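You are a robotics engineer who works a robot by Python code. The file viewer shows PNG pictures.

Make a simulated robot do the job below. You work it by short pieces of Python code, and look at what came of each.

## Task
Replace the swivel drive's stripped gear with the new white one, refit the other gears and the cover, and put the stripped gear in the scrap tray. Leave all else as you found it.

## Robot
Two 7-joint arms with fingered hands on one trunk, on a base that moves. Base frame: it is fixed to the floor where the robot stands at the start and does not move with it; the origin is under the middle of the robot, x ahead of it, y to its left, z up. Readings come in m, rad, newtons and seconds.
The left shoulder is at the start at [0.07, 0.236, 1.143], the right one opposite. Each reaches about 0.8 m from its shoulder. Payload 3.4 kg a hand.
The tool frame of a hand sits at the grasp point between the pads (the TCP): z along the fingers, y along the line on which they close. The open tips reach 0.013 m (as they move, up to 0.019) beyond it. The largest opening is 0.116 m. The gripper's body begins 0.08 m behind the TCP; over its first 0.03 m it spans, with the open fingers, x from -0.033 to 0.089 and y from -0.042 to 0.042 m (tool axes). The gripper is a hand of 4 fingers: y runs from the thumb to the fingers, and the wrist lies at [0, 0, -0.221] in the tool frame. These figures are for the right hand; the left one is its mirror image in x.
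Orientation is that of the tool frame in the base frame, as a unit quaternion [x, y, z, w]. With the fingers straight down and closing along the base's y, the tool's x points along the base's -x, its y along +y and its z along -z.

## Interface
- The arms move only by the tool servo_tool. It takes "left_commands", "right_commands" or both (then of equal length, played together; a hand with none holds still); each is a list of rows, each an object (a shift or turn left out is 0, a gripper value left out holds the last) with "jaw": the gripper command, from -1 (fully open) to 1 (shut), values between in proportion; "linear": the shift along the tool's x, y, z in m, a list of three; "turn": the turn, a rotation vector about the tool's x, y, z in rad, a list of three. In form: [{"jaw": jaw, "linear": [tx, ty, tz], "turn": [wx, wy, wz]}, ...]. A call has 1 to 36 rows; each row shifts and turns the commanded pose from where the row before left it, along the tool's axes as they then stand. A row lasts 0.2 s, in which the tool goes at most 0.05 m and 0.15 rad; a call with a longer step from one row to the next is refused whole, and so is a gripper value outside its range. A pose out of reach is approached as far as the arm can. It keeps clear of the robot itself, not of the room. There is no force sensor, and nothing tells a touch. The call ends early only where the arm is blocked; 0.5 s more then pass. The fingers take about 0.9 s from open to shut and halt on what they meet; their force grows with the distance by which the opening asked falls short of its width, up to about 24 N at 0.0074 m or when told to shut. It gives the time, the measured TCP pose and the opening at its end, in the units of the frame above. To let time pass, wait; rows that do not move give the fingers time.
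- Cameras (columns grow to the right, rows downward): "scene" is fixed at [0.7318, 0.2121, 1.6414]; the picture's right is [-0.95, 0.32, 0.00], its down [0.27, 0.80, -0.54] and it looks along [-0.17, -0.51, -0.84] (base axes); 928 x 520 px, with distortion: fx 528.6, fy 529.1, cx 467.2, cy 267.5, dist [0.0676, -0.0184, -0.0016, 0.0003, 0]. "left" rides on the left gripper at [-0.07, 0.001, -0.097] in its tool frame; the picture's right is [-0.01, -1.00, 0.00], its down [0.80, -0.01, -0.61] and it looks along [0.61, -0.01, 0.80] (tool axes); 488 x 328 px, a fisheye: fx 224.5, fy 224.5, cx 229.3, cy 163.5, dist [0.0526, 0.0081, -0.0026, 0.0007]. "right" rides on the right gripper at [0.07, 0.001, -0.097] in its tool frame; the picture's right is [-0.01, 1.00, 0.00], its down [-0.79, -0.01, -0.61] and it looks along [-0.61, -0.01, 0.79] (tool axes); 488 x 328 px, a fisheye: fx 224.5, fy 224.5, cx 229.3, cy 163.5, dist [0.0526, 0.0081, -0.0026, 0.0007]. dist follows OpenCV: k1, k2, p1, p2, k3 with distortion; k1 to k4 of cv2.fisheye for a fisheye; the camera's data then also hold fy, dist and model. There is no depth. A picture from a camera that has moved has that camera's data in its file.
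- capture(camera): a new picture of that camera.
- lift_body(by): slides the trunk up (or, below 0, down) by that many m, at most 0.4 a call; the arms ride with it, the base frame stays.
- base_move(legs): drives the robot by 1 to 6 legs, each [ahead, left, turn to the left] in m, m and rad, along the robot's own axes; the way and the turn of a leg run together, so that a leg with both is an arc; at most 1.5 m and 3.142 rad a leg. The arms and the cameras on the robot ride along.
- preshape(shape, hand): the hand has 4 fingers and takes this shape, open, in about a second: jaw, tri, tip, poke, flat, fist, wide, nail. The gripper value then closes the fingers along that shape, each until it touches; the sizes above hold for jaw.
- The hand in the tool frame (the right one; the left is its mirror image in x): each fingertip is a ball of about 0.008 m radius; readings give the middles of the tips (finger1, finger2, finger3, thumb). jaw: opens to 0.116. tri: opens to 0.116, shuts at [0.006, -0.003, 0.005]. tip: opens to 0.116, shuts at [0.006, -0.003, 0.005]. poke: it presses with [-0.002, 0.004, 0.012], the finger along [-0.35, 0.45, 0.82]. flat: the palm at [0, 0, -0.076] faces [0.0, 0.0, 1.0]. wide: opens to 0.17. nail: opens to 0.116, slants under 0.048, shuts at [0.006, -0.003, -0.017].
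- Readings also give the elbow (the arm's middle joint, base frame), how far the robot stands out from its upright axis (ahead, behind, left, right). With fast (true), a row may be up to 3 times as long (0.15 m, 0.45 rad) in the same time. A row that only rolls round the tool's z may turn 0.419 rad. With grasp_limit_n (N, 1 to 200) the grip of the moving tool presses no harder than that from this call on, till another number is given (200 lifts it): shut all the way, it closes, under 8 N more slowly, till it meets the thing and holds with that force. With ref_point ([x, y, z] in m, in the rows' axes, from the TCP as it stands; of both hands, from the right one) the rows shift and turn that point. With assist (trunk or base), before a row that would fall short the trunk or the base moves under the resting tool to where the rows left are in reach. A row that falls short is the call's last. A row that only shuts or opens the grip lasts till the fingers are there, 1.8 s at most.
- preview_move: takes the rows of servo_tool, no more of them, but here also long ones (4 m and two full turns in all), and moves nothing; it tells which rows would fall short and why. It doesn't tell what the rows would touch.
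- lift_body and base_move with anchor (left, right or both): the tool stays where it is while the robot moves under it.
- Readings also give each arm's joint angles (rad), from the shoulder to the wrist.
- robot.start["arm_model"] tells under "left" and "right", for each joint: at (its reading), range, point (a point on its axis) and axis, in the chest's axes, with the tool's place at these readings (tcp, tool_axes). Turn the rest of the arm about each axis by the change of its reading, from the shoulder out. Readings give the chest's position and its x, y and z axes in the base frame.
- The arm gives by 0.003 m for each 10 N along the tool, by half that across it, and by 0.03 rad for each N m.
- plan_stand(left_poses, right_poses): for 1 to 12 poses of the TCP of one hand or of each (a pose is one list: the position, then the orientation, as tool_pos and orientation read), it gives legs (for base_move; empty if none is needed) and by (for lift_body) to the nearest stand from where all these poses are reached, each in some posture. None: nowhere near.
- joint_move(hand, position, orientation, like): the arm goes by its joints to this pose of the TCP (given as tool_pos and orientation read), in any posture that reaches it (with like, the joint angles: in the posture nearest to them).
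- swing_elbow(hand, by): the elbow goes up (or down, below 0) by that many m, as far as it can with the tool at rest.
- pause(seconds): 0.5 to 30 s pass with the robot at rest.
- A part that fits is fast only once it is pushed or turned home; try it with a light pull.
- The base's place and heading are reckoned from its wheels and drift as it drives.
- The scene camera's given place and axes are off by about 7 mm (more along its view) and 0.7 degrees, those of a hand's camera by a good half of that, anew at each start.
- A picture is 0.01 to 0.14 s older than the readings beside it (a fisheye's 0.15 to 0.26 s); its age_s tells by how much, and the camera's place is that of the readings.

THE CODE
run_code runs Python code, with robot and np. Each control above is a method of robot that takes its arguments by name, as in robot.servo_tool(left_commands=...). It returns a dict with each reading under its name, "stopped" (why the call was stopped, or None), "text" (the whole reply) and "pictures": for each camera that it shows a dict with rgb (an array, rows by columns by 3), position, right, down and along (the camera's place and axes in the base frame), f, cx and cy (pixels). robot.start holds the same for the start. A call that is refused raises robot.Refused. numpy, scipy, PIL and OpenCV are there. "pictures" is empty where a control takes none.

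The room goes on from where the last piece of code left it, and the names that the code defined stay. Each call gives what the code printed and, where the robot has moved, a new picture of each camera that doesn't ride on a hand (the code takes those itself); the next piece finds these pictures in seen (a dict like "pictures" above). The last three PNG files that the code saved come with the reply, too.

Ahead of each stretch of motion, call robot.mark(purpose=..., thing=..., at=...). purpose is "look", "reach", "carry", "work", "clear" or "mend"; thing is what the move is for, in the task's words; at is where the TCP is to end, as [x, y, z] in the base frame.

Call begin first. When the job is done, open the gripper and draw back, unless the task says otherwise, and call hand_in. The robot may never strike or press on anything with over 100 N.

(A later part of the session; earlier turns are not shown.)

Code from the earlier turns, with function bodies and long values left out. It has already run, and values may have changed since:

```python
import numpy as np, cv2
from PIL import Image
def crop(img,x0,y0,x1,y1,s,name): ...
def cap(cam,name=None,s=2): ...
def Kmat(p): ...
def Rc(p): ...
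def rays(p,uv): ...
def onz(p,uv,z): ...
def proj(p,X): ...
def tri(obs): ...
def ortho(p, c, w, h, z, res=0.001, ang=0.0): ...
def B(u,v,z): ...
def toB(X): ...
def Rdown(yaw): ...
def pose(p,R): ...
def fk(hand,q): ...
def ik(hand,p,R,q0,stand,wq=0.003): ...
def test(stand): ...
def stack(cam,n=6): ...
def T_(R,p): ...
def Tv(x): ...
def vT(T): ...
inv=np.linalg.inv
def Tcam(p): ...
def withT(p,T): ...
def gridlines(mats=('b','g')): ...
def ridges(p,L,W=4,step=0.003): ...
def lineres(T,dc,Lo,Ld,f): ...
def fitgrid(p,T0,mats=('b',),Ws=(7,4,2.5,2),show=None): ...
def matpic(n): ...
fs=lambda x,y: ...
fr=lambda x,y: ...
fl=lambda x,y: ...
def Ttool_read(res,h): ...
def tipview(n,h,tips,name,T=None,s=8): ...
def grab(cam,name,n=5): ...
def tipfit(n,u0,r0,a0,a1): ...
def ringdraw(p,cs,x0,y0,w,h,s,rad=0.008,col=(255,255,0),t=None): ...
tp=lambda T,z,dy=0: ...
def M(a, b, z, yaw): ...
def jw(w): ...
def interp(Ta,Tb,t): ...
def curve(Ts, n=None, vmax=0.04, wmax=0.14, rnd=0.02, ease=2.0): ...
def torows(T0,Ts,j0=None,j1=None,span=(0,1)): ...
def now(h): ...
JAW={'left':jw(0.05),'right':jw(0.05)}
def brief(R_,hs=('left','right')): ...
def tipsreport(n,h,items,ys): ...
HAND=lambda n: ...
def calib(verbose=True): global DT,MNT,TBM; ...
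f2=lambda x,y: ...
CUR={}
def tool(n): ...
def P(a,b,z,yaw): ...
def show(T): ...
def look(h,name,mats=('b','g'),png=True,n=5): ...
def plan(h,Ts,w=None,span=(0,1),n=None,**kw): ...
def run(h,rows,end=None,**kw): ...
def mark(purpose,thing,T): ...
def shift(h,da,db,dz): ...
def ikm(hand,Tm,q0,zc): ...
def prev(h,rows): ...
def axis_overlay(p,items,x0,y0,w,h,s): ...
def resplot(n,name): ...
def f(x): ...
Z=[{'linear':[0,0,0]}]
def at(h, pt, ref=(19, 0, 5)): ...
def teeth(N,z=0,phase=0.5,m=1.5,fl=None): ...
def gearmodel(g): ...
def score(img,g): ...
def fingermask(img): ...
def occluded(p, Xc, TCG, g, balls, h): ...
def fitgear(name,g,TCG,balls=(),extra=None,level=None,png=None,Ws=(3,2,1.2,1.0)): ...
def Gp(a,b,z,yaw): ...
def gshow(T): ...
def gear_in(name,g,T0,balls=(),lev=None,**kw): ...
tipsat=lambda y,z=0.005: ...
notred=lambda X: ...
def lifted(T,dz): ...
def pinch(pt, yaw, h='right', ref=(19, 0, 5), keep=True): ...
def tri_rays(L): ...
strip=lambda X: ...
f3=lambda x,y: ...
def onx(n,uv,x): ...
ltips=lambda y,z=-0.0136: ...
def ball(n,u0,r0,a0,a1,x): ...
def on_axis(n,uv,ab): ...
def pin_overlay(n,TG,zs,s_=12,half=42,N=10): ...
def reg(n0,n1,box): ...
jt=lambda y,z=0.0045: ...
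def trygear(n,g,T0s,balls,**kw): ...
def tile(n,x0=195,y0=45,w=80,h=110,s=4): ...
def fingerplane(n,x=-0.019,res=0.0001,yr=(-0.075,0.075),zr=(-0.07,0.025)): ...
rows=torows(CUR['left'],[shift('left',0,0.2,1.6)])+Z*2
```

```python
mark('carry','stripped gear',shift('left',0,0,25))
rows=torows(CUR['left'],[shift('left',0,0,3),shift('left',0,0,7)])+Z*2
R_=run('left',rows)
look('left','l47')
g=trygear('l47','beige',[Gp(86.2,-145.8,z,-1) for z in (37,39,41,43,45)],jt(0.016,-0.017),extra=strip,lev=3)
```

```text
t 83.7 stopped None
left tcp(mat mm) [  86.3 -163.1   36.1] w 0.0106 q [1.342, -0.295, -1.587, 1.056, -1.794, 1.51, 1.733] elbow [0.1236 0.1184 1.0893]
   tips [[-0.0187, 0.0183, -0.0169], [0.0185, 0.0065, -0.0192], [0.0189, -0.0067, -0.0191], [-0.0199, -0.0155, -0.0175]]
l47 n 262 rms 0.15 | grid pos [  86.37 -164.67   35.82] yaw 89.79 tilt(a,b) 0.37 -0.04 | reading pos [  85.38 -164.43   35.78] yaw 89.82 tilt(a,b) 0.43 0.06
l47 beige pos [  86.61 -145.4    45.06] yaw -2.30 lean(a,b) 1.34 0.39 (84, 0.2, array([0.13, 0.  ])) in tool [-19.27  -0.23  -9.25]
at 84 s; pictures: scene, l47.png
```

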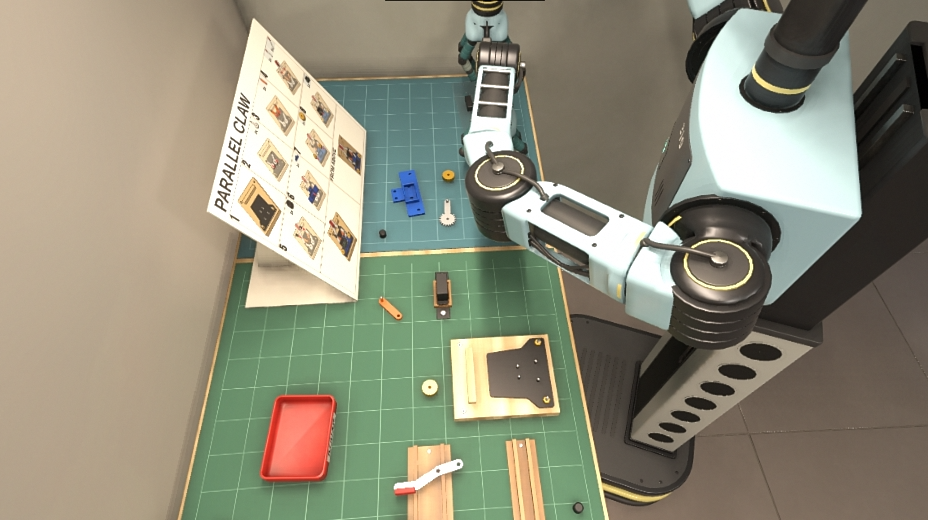

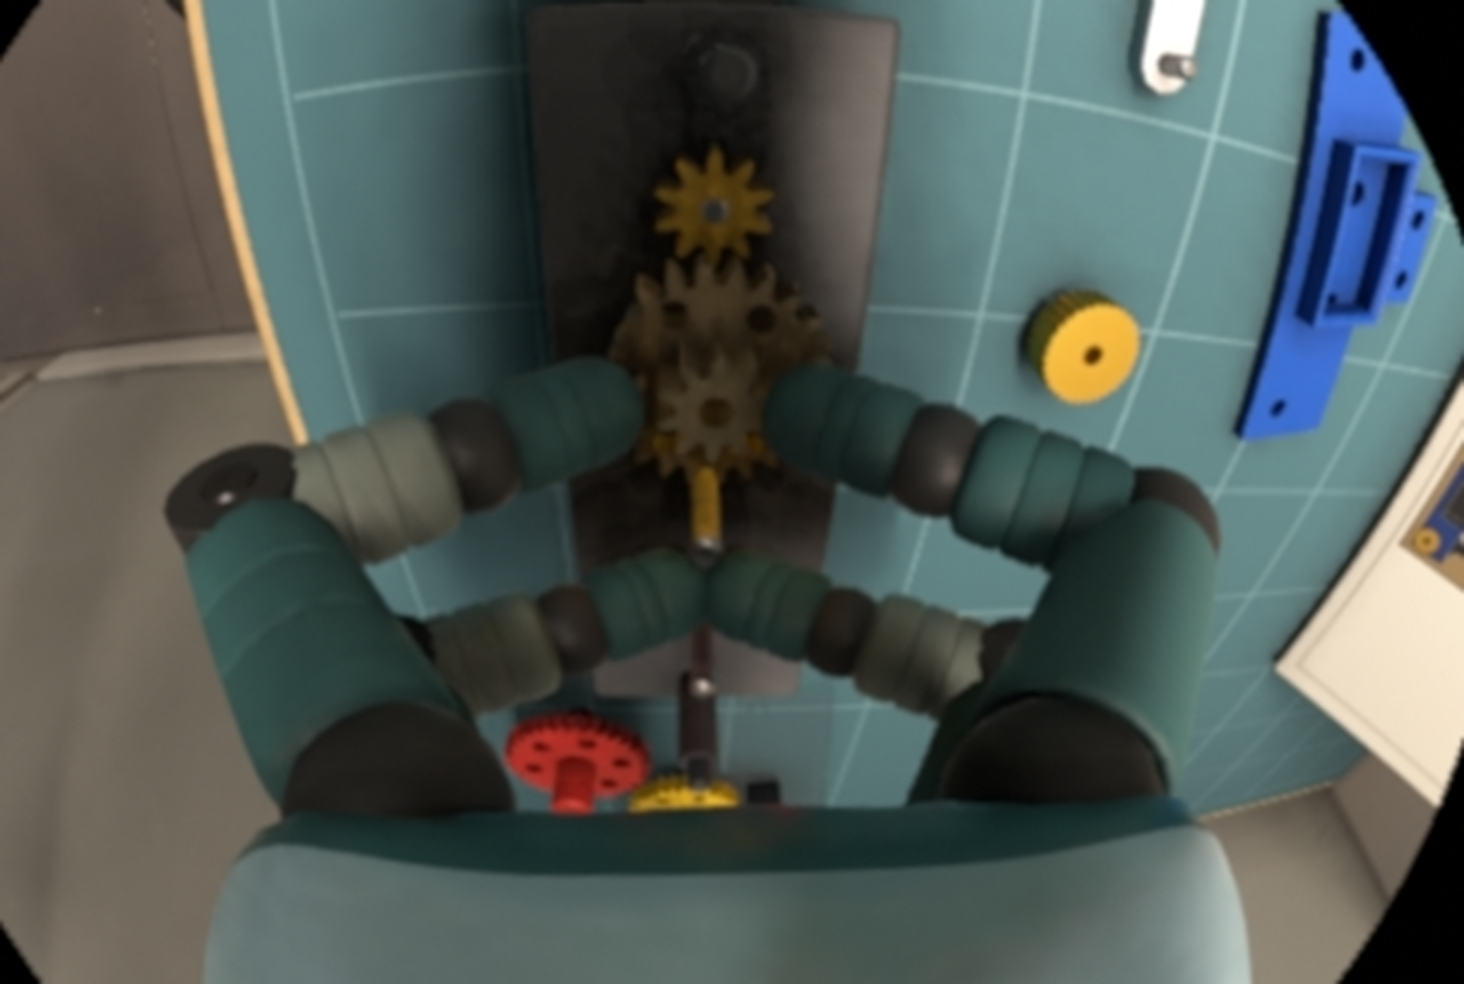

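```python
rows=torows(CUR['left'],[shift('left',0,0,4),shift('left',0,0,11),shift('left',0,0,19),shift('left',0,0,27)])
R_=run('left',rows)
look('left','l48')
T0=tool('l48')@inv(tool('l47'))@g
g2=trygear('l48','beige',[T0,T0@Tv(np.array([0,0,-.002,0,0,0])),T0@Tv(np.array([0,0,0,0,0.1,0])),T0@Tv(np.array([0,0,0,0,-0.1,0]))],jt(0.016,-0.017),extra=strip,lev=8)
```

```text
t 85.1 stopped None
left tcp(mat mm) [  86.4 -162.6   62.8] w 0.0 q [1.389, -0.29, -1.55, 1.079, -1.768, 1.555, 1.74] elbow [0.1254 0.1181 1.1001]
   tips [[-0.0192, 0.0089, -0.0184], [0.0187, 0.0064, -0.0159], [0.019, -0.0074, -0.0175], [-0.0194, -0.0072, -0.0171]]
l48 n 308 rms 0.16 | grid pos [  87.6  -164.79   62.9 ] yaw 89.79 tilt(a,b) 0.40 0.11 | reading pos [  85.97 -164.7    63.49] yaw 89.79 tilt(a,b) 0.46 0.05
l48 beige pos [  89.48 -144.78   63.03] yaw 5.20 lean(a,b) 0.66 -22.15 (26, 0.23, array([ 0.37, -0.76])) in tool [-20.02  -1.81  -0.08]
at 85 s; pictures: scene, l48.png
```

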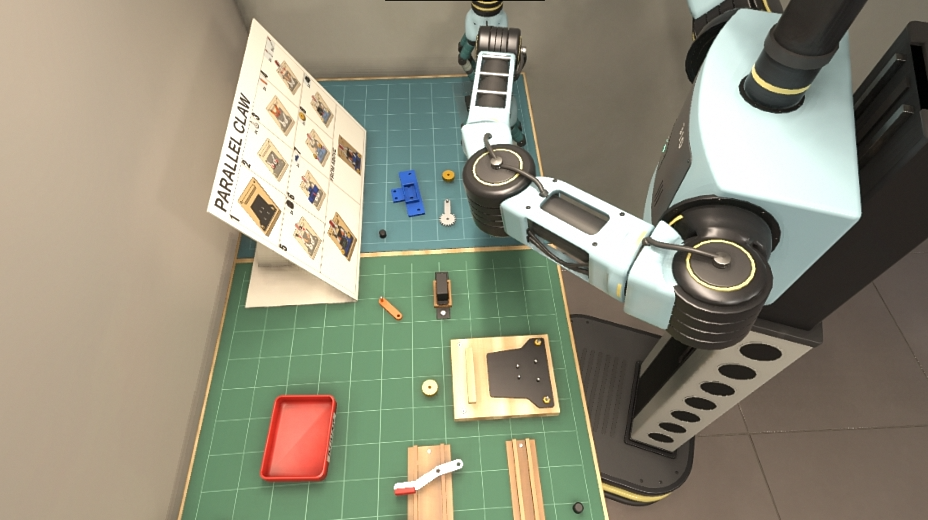

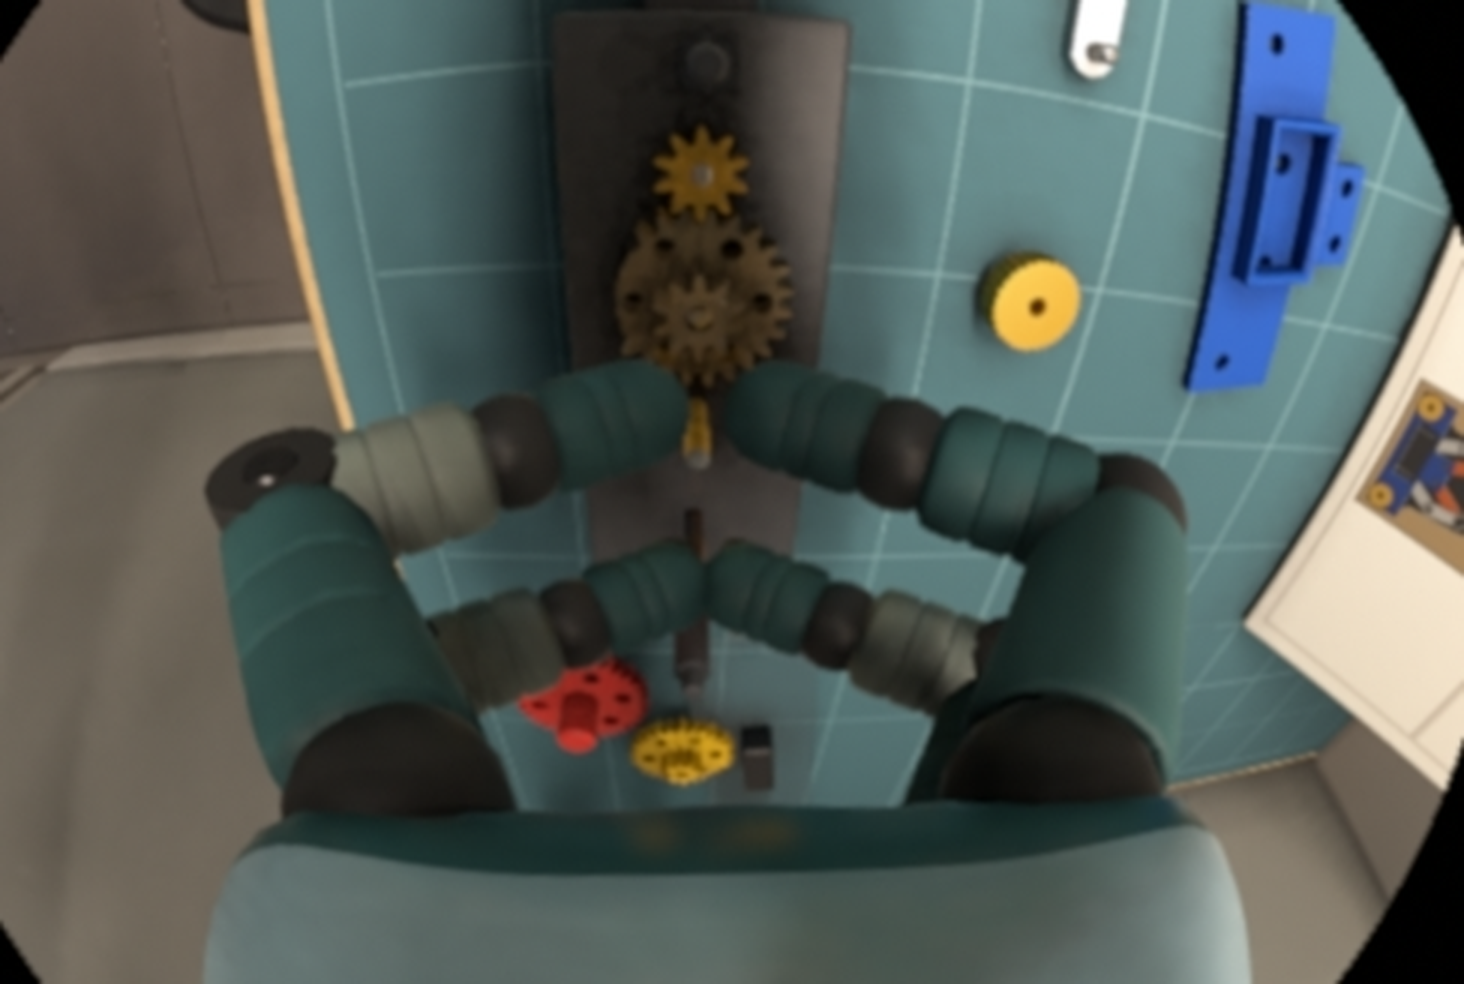

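```python
g=gear_in('l48','beige',Gp(86.2,-145.8,37,0),jt(0.009,-0.017),lev=0.5,extra=strip)
G1=at('left',(86.2,-145.85,47.2),ref=(-19.1,0,-17.3)); print(show(G1))
mark('mend','stripped gear',G1)
Ts=[lifted(G1,dz) for dz in (30,24,16,9,3,0)]
rows=torows(CUR['left'],Ts,JAW['left'],jw(0.0215),(0,0.3))+Z*2
R_=run('left',rows)
look('left','l49')
g=gear_in('l49','beige',g,jt(0.019,-0.017),lev=0.5,extra=strip)
```

```text
l48 beige pos [  86.18 -145.98   36.82] yaw 0.58 lean(a,b) -0.16 -0.28 (116, 0.17, array([0.35, 0.05]))
pos [  86.25 -164.92   29.86] yaw 89.79 tilt(a,b) 0.40 0.11
t 86.9 stopped None
left tcp(mat mm) [  84.1 -164.7   30.1] w 0.0209 q [1.333, -0.3, -1.599, 1.045, -1.796, 1.499, 1.731] elbow [0.1216 0.1176 1.0843]
   tips [[-0.0183, 0.0187, -0.0164], [0.0191, 0.0186, -0.0174], [0.0191, -0.0186, -0.0165], [-0.0195, -0.0184, -0.0164]]
l49 n 267 rms 0.17 | grid pos [  85.34 -164.92   30.87] yaw 89.76 tilt(a,b) 0.33 0.13 | reading pos [  85.59 -165.54   30.56] yaw 89.84 tilt(a,b) 0.44 -0.00
l49 beige pos [  86.18 -145.74   37.2 ] yaw 0.44 lean(a,b) -0.26 -0.43 (91, 0.25, array([ 0.33, -0.05]))
at 87 s; pictures: scene, l49.png
```

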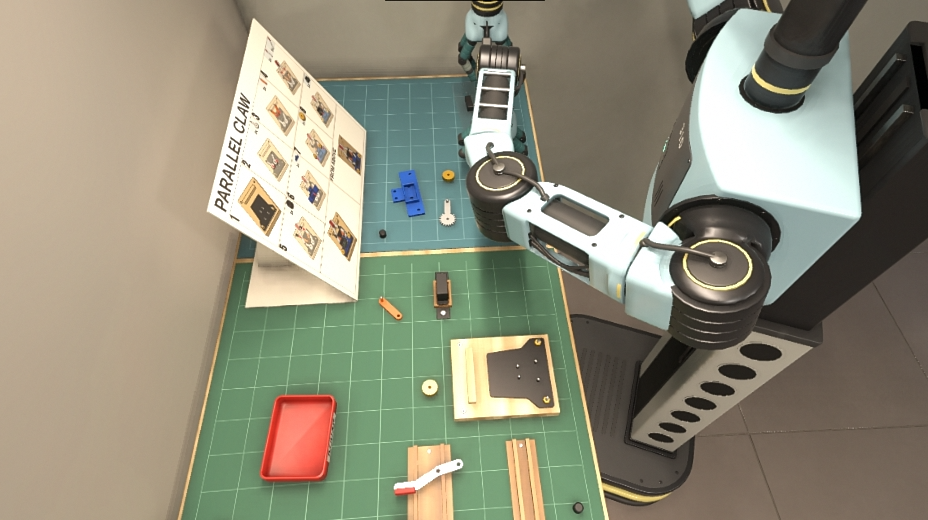

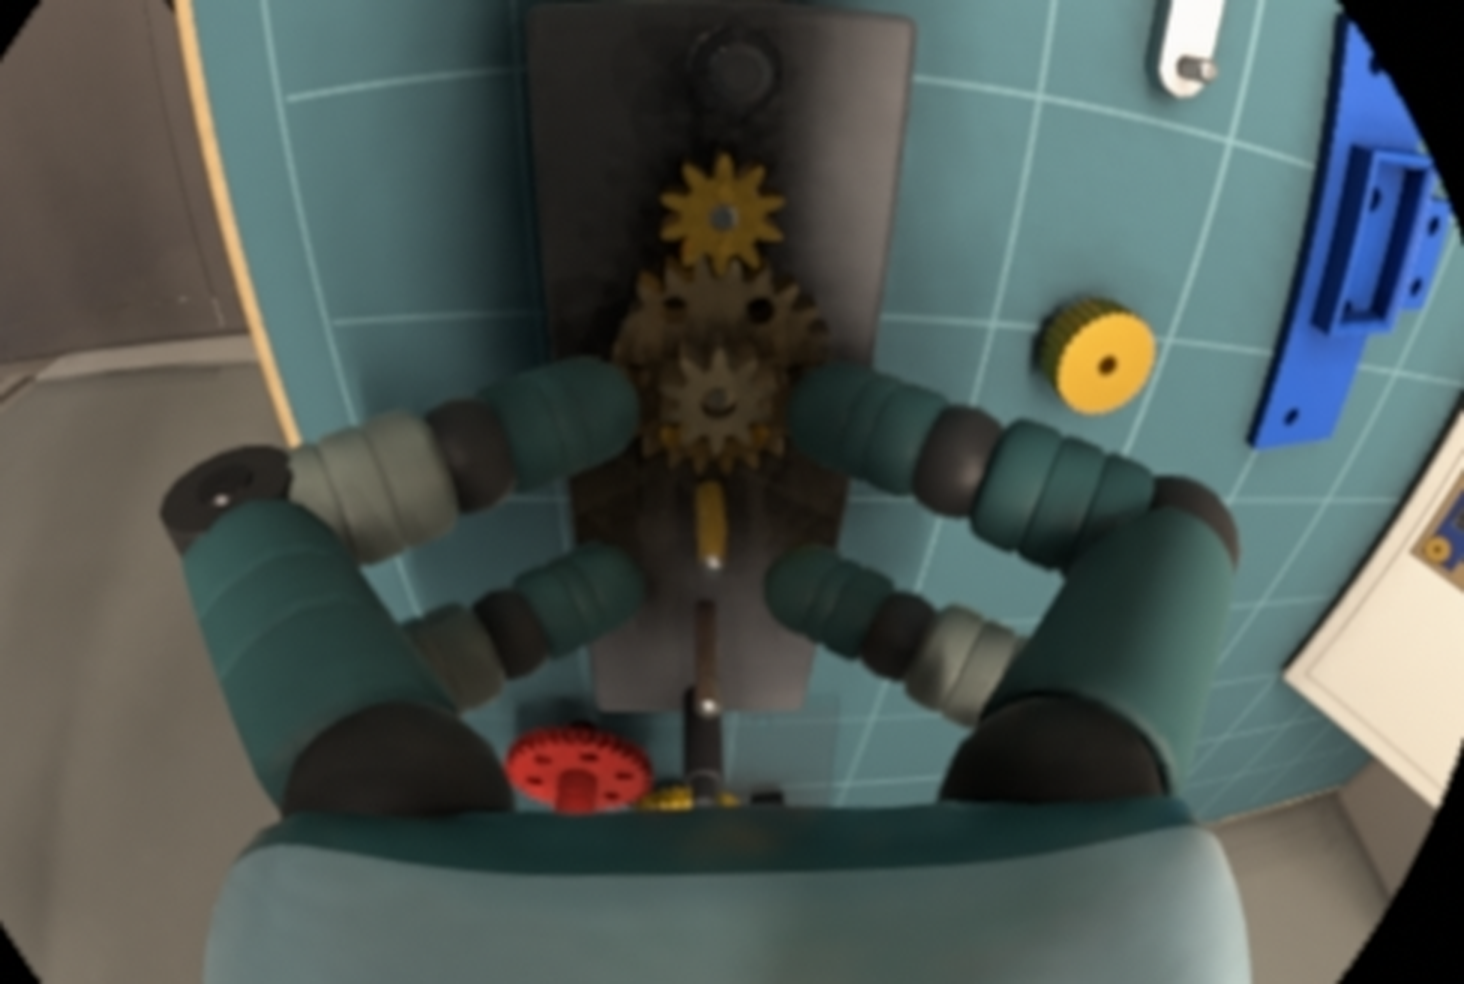

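```python
Ts=[shift('left',0.85,0,-0.6),shift('left',0.85,0,-0.6),shift('left',0.85,0,-1.0),shift('left',0.85,0,-2.2),shift('left',0.85,0,-3.4)]
rows=torows(CUR['left'],Ts,JAW['left'],jw(0.0165),(0,0.2))+Z*2
R_=run('left',rows)
look('left','l50')
g=gear_in('l50','beige',g,jt(0.0163,-0.017),lev=0.5,extra=strip)
```

```text
t 88.6 stopped None
left tcp(mat mm) [  84.9 -164.6   27.9] w 0.0167 q [1.33, -0.304, -1.602, 1.035, -1.798, 1.496, 1.724] elbow [0.1192 0.1159 1.0846]
   tips [[-0.0189, 0.0162, -0.018], [0.0192, 0.0159, -0.0177], [0.0191, -0.0162, -0.0172], [-0.0188, -0.0162, -0.018]]
l50 n 253 rms 0.17 | grid pos [  86.23 -165.09   28.48] yaw 89.73 tilt(a,b) 0.35 0.06 | reading pos [  86.31 -165.01   28.31] yaw 89.79 tilt(a,b) 0.40 0.12
l50 beige pos [  86.33 -145.76   37.19] yaw 1.11 lean(a,b) 0.41 -0.09 (83, 0.16, array([ 0.27, -0.02]))
at 89 s; pictures: scene, l50.png
```

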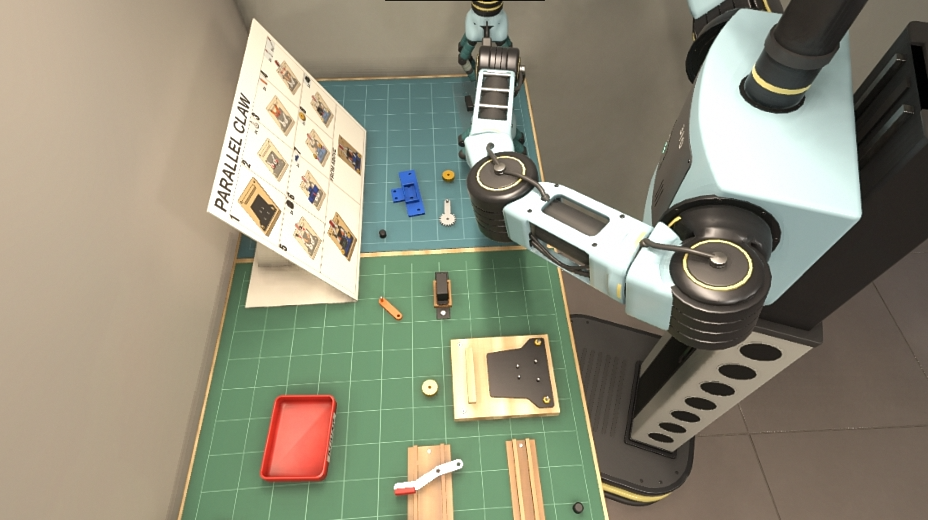

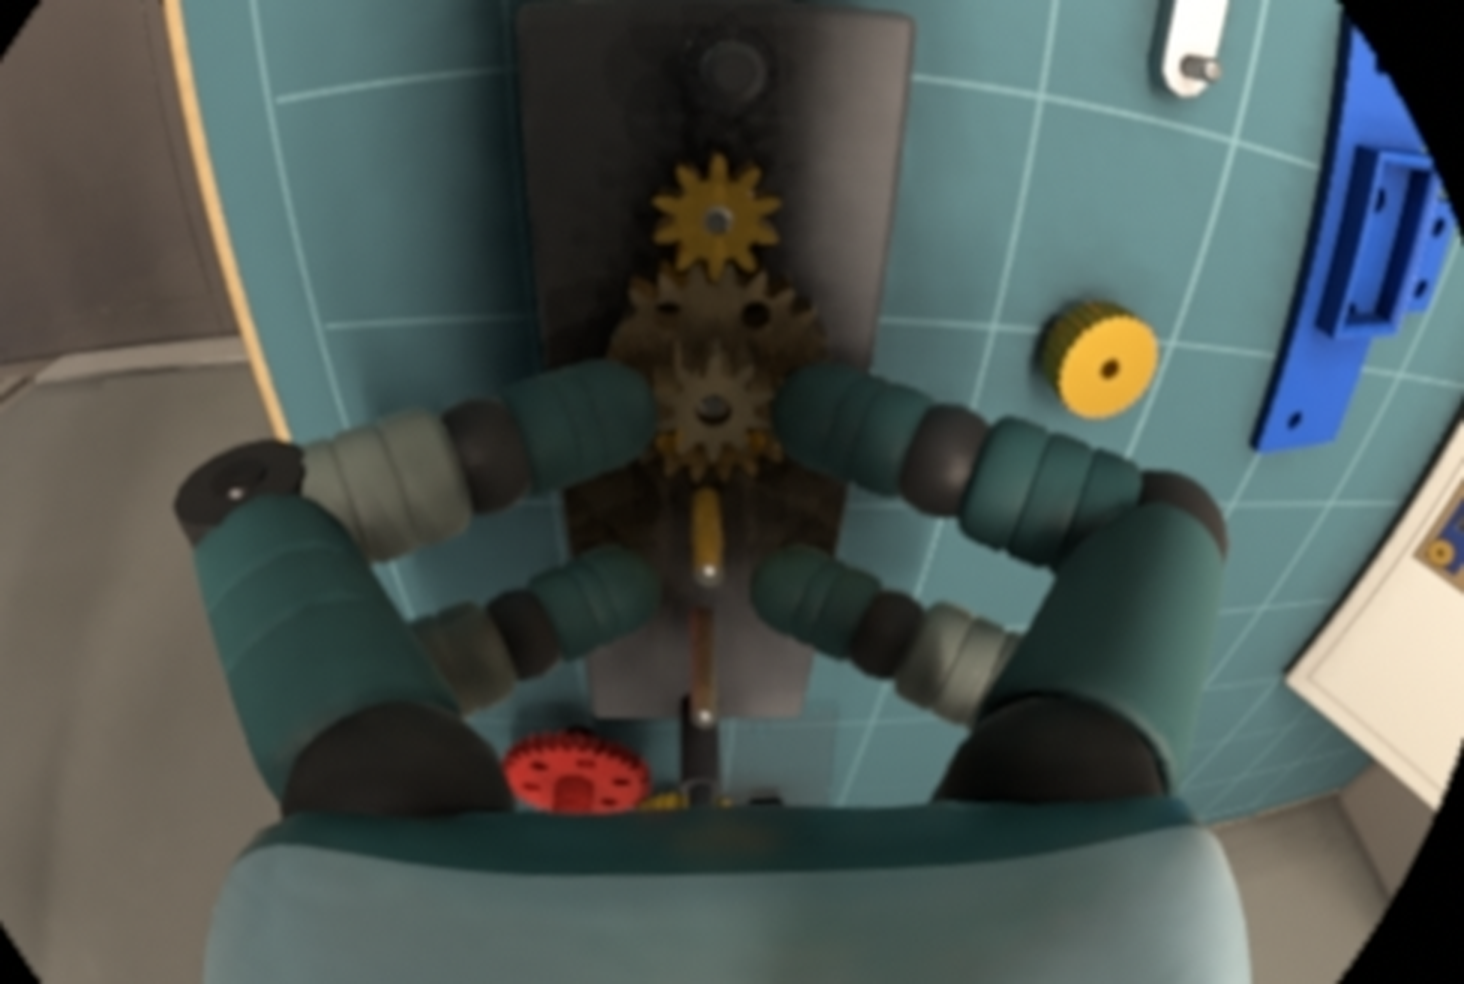

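```python
mark('reach','stripped gear',CUR['left'])
R_=run('left',[{'jaw':1.0,'linear':[0,0,0.0006]}]+Z*2,grasp_limit_n=5)
look('left','l51',png=False)
g=gear_in('l51','beige',g,jt(0.015,-0.017),lev=2,extra=strip); print(np.round((inv(tool('l51'))@g)[:3,3]*1000,2))
mark('carry','stripped gear',shift('left',0,0,25))
rows=torows(CUR['left'],[shift('left',0,0.15,z) for z in (2,4.5,7)])+Z*2
R_=run('left',rows)
look('left','l52')
g=trygear('l52','beige',[Gp(86.2,-145.8,z,0) for z in (37,39,41,43)],jt(0.015,-0.017),extra=strip,lev=3)
```

```text
t 89.9 stopped None
left tcp(mat mm) [  86.1 -163.6   26.9] w 0.0099 q [1.33, -0.302, -1.602, 1.037, -1.798, 1.494, 1.724] elbow [0.1218 0.1152 1.0826]
   tips [[-0.0188, 0.0143, -0.0186], [0.0192, 0.0058, -0.0179], [0.019, -0.0066, -0.0181], [-0.0185, -0.0153, -0.018]]
l51 n 268 rms 0.16 | grid pos [  86.41 -164.72   28.07] yaw 89.73 tilt(a,b) 0.36 0.20 | reading pos [  85.02 -164.34   27.72] yaw 89.74 tilt(a,b) 0.46 0.11
l51 beige pos [  86.43 -145.58   37.48] yaw 0.79 lean(a,b) -0.26 0.10 (73, 0.18, array([ 0.28, -0.13]))
[-19.17   0.01  -9.34]
t 91.2 stopped None
left tcp(mat mm) [  85.2 -163.3   32.8] w 0.0088 q [1.34, -0.297, -1.595, 1.049, -1.792, 1.503, 1.73] elbow [0.1215 0.117  1.0863]
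   tips [[-0.0194, 0.0136, -0.0185], [0.0194, 0.0058, -0.0181], [0.0187, -0.0063, -0.0192], [-0.0185, -0.0153, -0.018]]
l52 n 273 rms 0.13 | grid pos [  85.83 -164.44   33.35] yaw 89.74 tilt(a,b) 0.34 0.03 | reading pos [  86.03 -163.78   34.23] yaw 89.80 tilt(a,b) 0.43 0.10
l52 beige pos [  86.21 -145.28   42.22] yaw -0.11 lean(a,b) -1.35 -0.09 (84, 0.19, array([ 0.27, -0.08])) in tool [-19.16  -0.35  -8.86]
at 91 s; pictures: scene, l52.png
```

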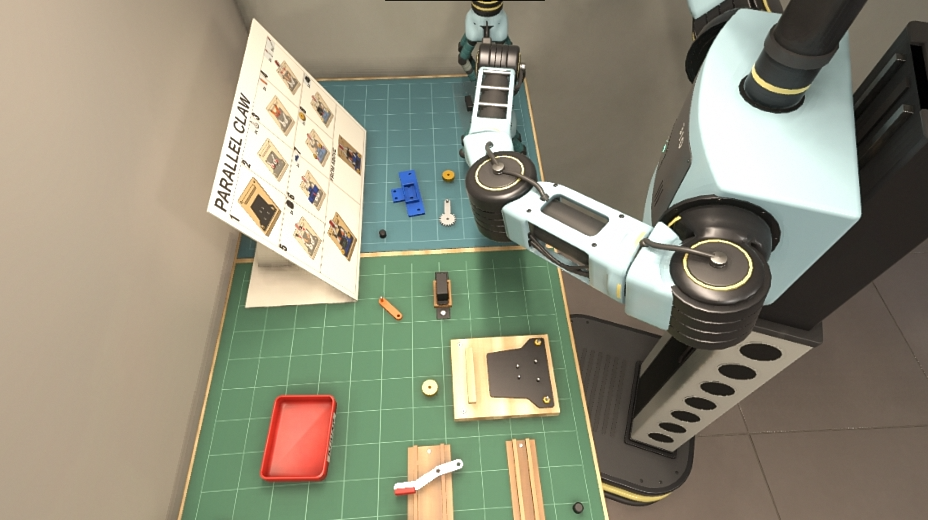

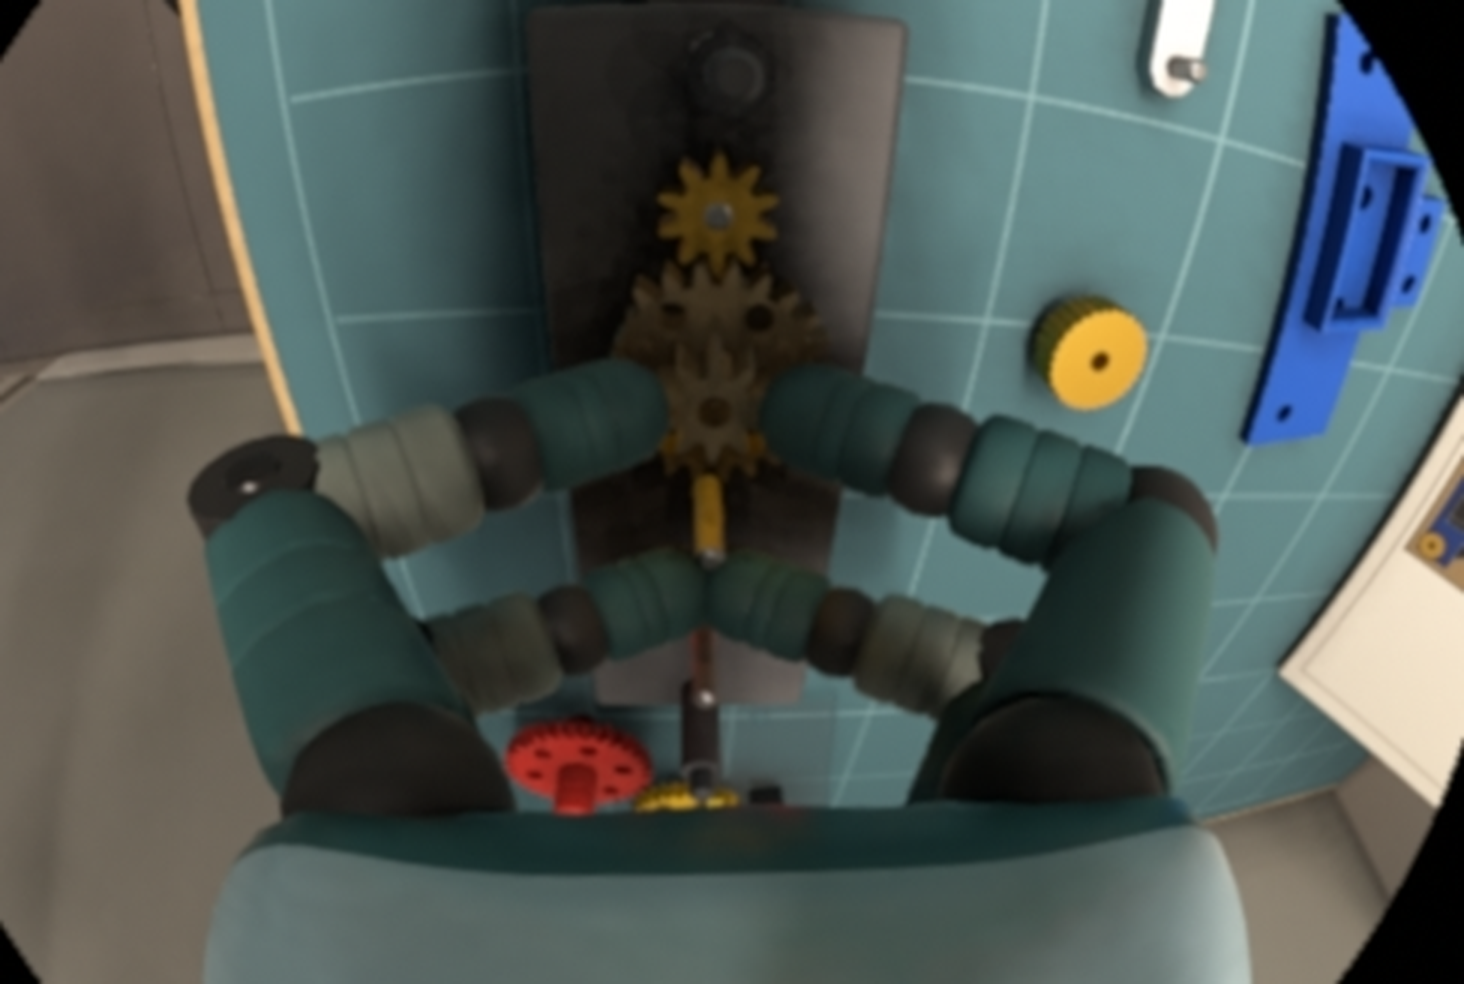

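```python
rows=torows(CUR['left'],[shift('left',0.3,-0.3,2.0),shift('left',0.35,-0.4,4.5),shift('left',0.4,-0.4,6.5)])+Z
R_=run('left',rows)
look('left','l53')
g=trygear('l53','beige',[Gp(86.2,-145.8,z,0) for z in (37,43,45,47,49)],jt(0.015,-0.018),extra=strip,lev=4)
```

```text
t 92.4 stopped None
left tcp(mat mm) [  85.8 -164.6   39.5] w 0.0087 q [1.351, -0.297, -1.587, 1.054, -1.787, 1.513, 1.731] elbow [0.121  0.1174 1.0888]
   tips [[-0.0194, 0.0136, -0.0185], [0.0194, 0.0058, -0.0181], [0.0187, -0.0063, -0.0192], [-0.0185, -0.0153, -0.018]]
l53 n 260 rms 0.16 | grid pos [  86.4  -164.71   39.86] yaw 89.77 tilt(a,b) 0.38 0.05 | reading pos [  84.66 -165.44   40.96] yaw 89.84 tilt(a,b) 0.44 0.08
l53 beige pos [  86.63 -146.     47.68] yaw -0.04 lean(a,b) 0.19 -0.18 (61, 0.2, array([0.09, 0.02])) in tool [-18.73  -0.21  -7.8 ]
at 92 s; pictures: scene, l53.png
```

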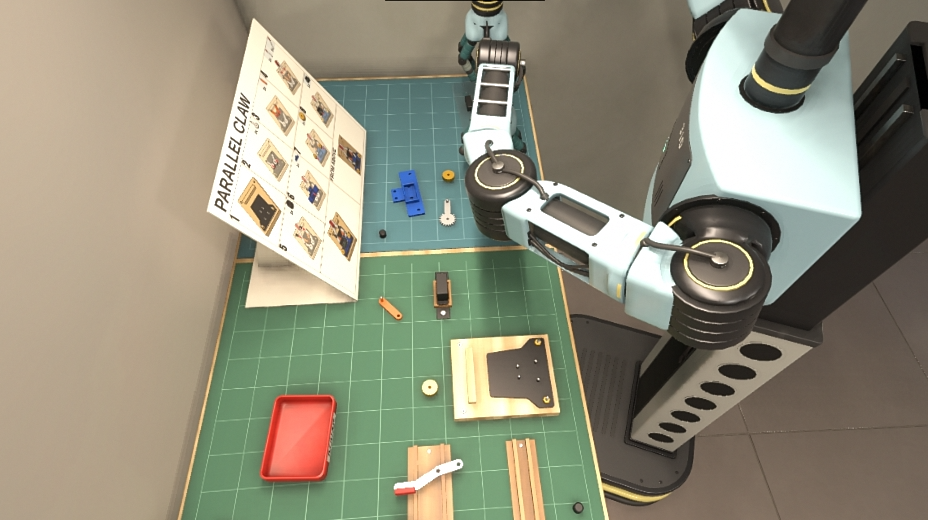

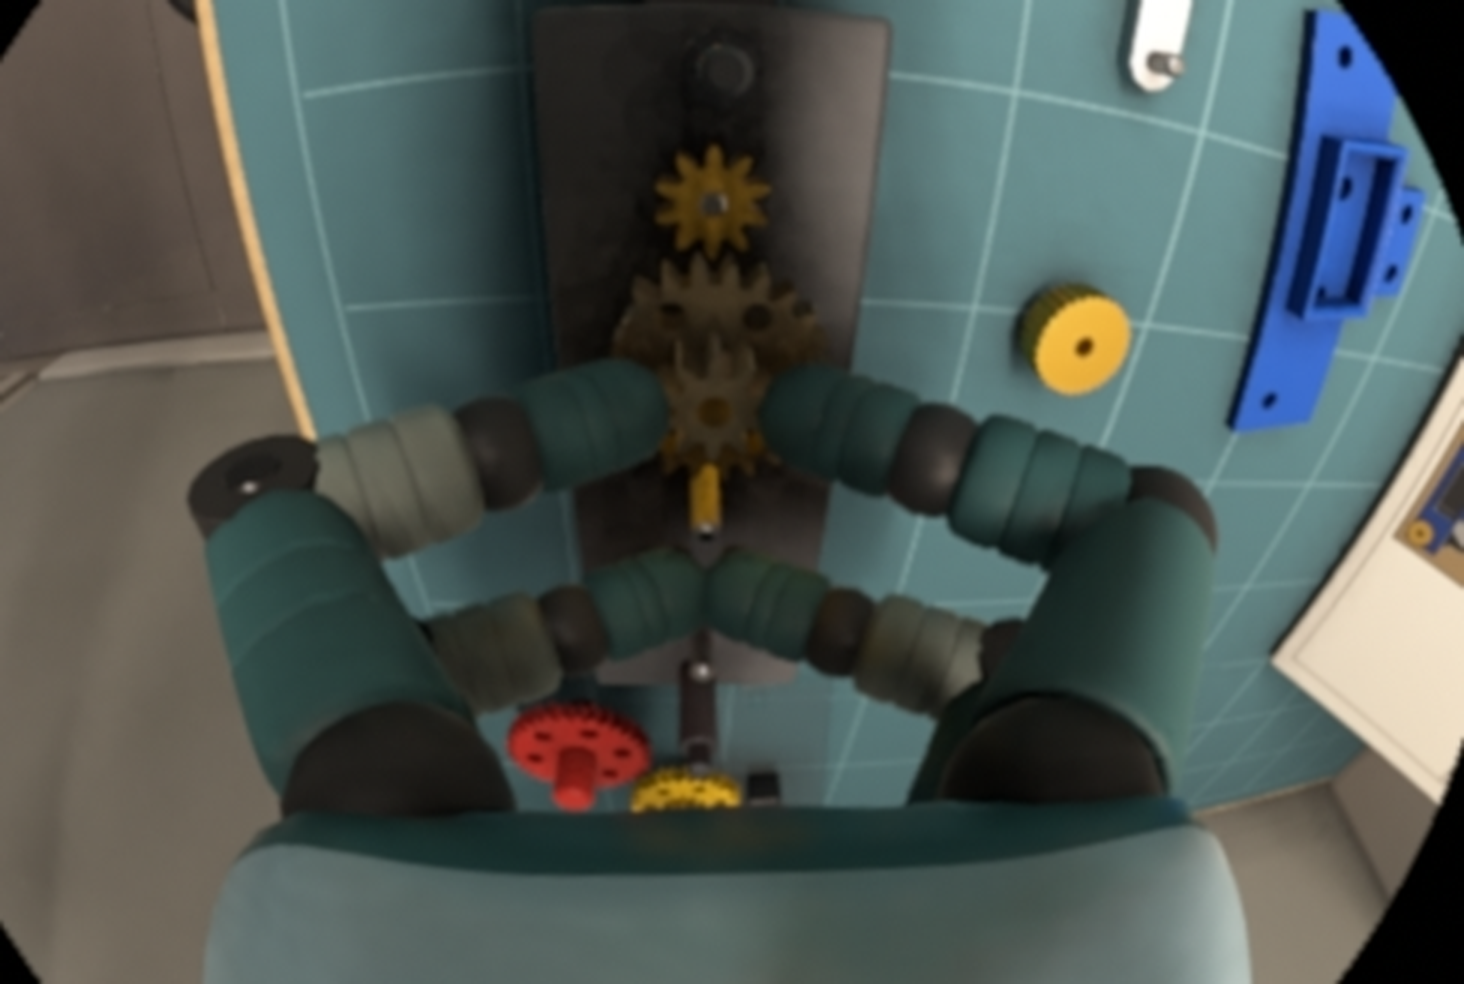

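```python
rows=torows(CUR['left'],[shift('left',-0.1,0,2.2),shift('left',-0.15,0,4.7),shift('left',-0.2,0,7.5),shift('left',-0.2,0,11)])
R_=run('left',rows)
look('left','l54')
T0=tool('l54')@inv(tool('l53'))@g
g2=trygear('l54','beige',[T0,T0@Tv(np.array([0,0,-.002,0,0,0])),Gp(86.2,-145.8,37,0)],jt(0.015,-0.018),extra=strip,lev=6)
Image.fromarray(np.hstack([tile(n,195,75,85,95,5) for n in ('l51','l52','l53','l54')])).save('t.png')
```

```text
t 93.8 stopped None
left tcp(mat mm) [  85.9 -165.9   49.9] w 0.0087 q [1.37, -0.295, -1.571, 1.065, -1.777, 1.532, 1.737] elbow [0.1232 0.1152 1.094 ]
   tips [[-0.0194, 0.0136, -0.0185], [0.0194, 0.0058, -0.0181], [0.0187, -0.0063, -0.0192], [-0.0185, -0.0153, -0.018]]
l54 n 287 rms 0.16 | grid pos [  86.51 -165.52   50.39] yaw 89.77 tilt(a,b) 0.35 0.07 | reading pos [  85.55 -165.05   50.99] yaw 89.91 tilt(a,b) 0.43 0.05
l54 beige pos [  86.52 -146.33   58.37] yaw -1.16 lean(a,b) 2.35 -2.03 (34, 0.3, array([ 0.54, -0.09])) in tool [-19.2    0.01  -7.96]
at 94 s; pictures: scene, l54.png, t.png
```

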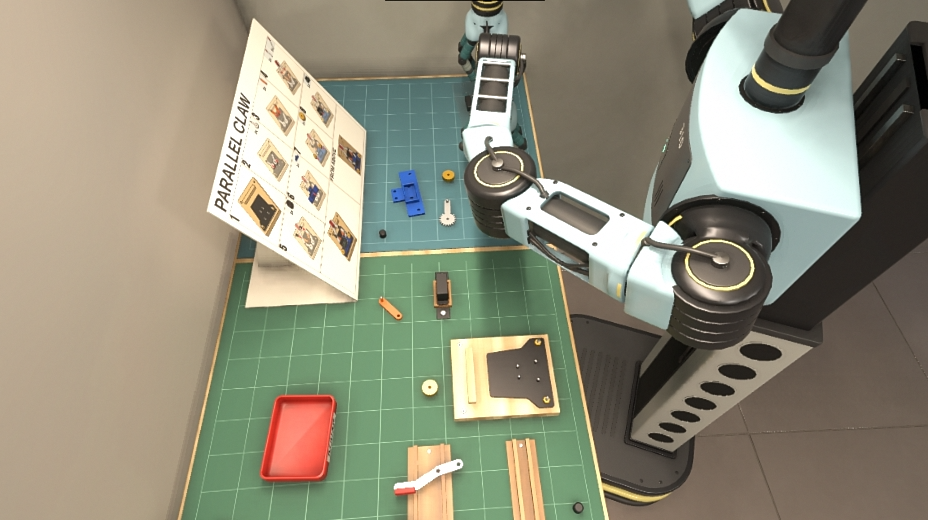

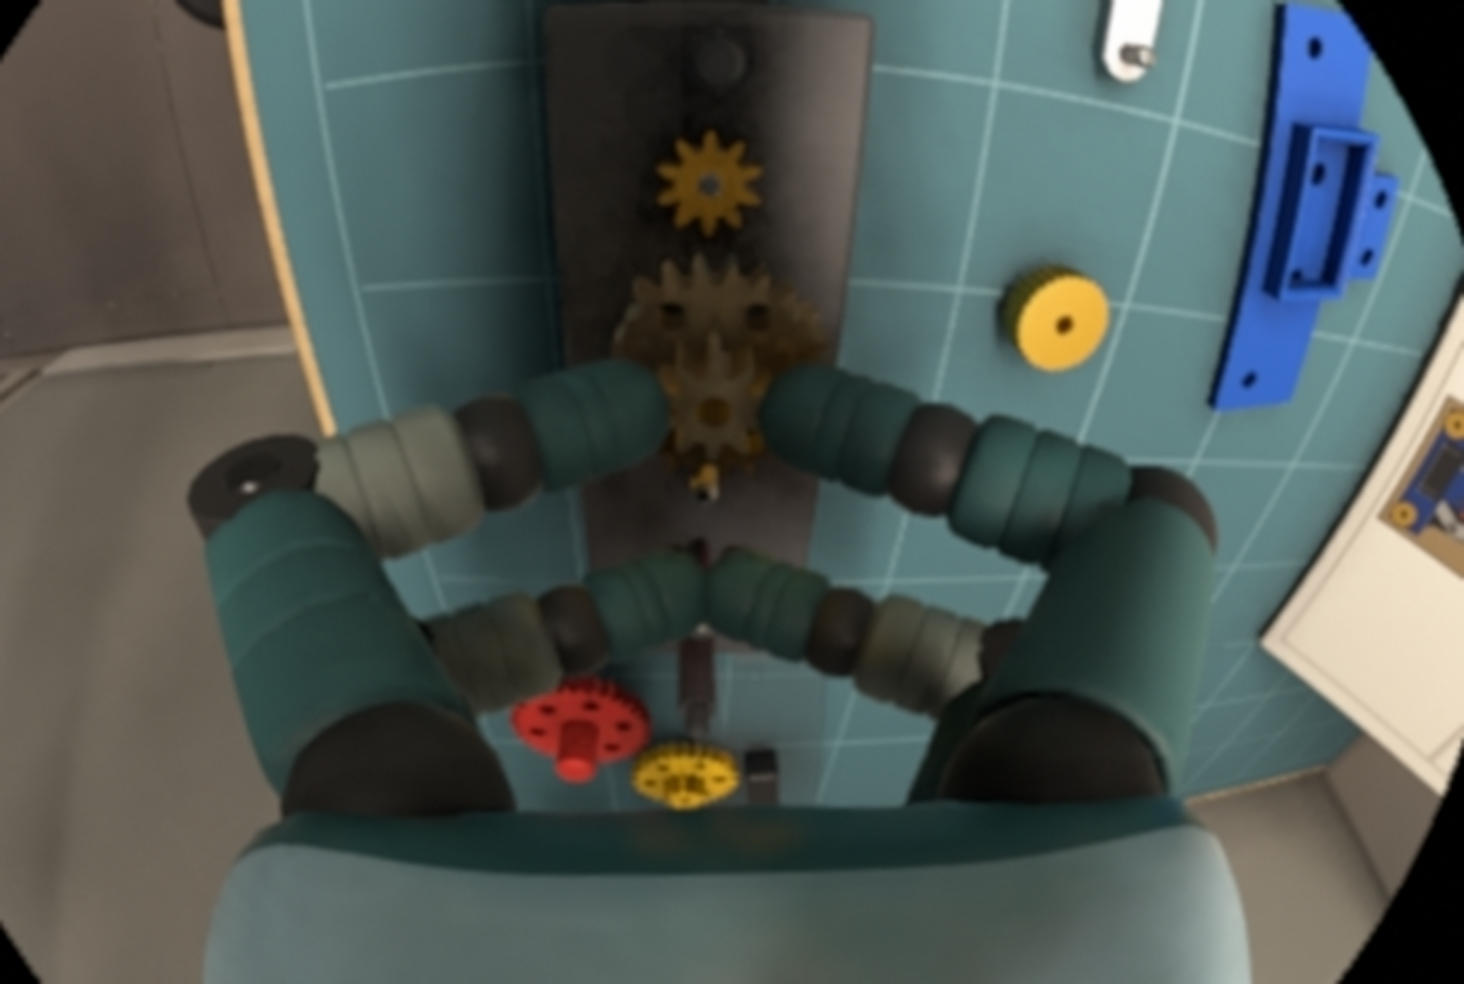

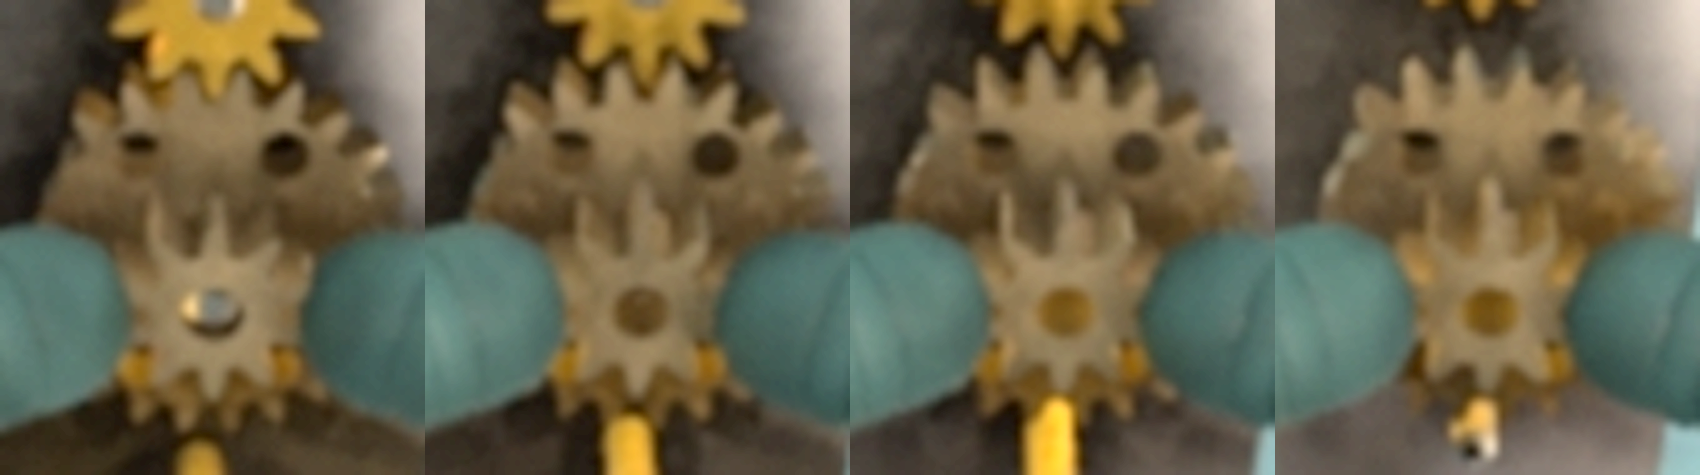

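```python
SP=at('left',(85,95,7.1+1.5),ref=(-19,0,-8.5)); print(show(SP))
W1=shift('left',0,0,24); W2=shift('left',0,105,26); W3=lifted(SP,45)
rows=plan('left',[W1,W2,W3,SP],vmax=0.04,rnd=0.014,ease=2.5)
T=CUR['left'].copy()
for r_ in rows:
    T=T@Tv(np.r_[r_['linear'],r_['turn']]); print(np.round(T[:3,3]*1000,1))
prev('left',rows)
```

```text
pos [84.97 76.01  0.08] yaw 89.77 tilt(a,b) 0.35 0.07
[  86.5 -165.5   57.8]
[  86.5 -158.5   73.2]
[  86.5 -124.8   75.2]
[ 86.5 -87.8  75.9]
[ 86.4 -51.1  74.1]
[ 86.  -15.1  66. ]
[85.6 20.9 57.7]
[85.2 56.9 49.5]
[85.  76.  29.6]
[85.  76.   7.4]
[85.  76.   0.1]
preview: every row is in reach
at 94 s; pictures: scene
```

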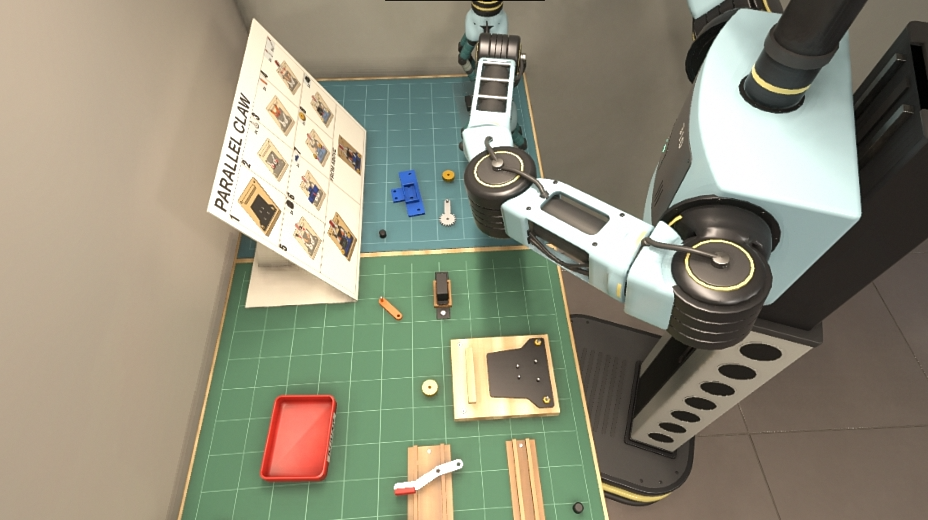

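```python
mark('carry','stripped gear',SP)
c=curve([CUR['left'],W1,W2,W3,SP],vmax=0.04,rnd=0.014,ease=2.5)
c=c[:-2]+[lifted(SP,12),lifted(SP,3.5),SP]
R_=run('left',torows(CUR['left'],c)+Z)
look('left','l55')
T0=tool('l55')@inv(tool('l54'))@g2
g3=trygear('l55','beige',[T0,Gp(85,95,8,0)],jt(0.015,-0.018),extra=strip,lev=6)
```

```text
t 96.7 stopped None
left tcp(mat mm) [84.2 78.2  1.1] w 0.0088 q [1.229, 0.59, -1.665, 2.155, -1.972, 1.503, 1.967] elbow [0.1923 0.343  1.0584]
   tips [[-0.0194, 0.0136, -0.0185], [0.0194, 0.0058, -0.0181], [0.0187, -0.0063, -0.0192], [-0.0185, -0.0153, -0.018]]
l55 n 220 rms 0.15 | grid pos [83.88 76.99  3.27] yaw 89.77 tilt(a,b) 0.35 0.05 | reading pos [83.59 77.3   1.74] yaw 89.75 tilt(a,b) 0.37 0.02
l55 beige pos [84.24 95.79 11.52] yaw -0.14 lean(a,b) 0.33 -0.49 (89, 0.18, array([ 0.07, -0.13])) in tool [-18.81  -0.33  -8.23]
at 97 s; pictures: scene, l55.png
```

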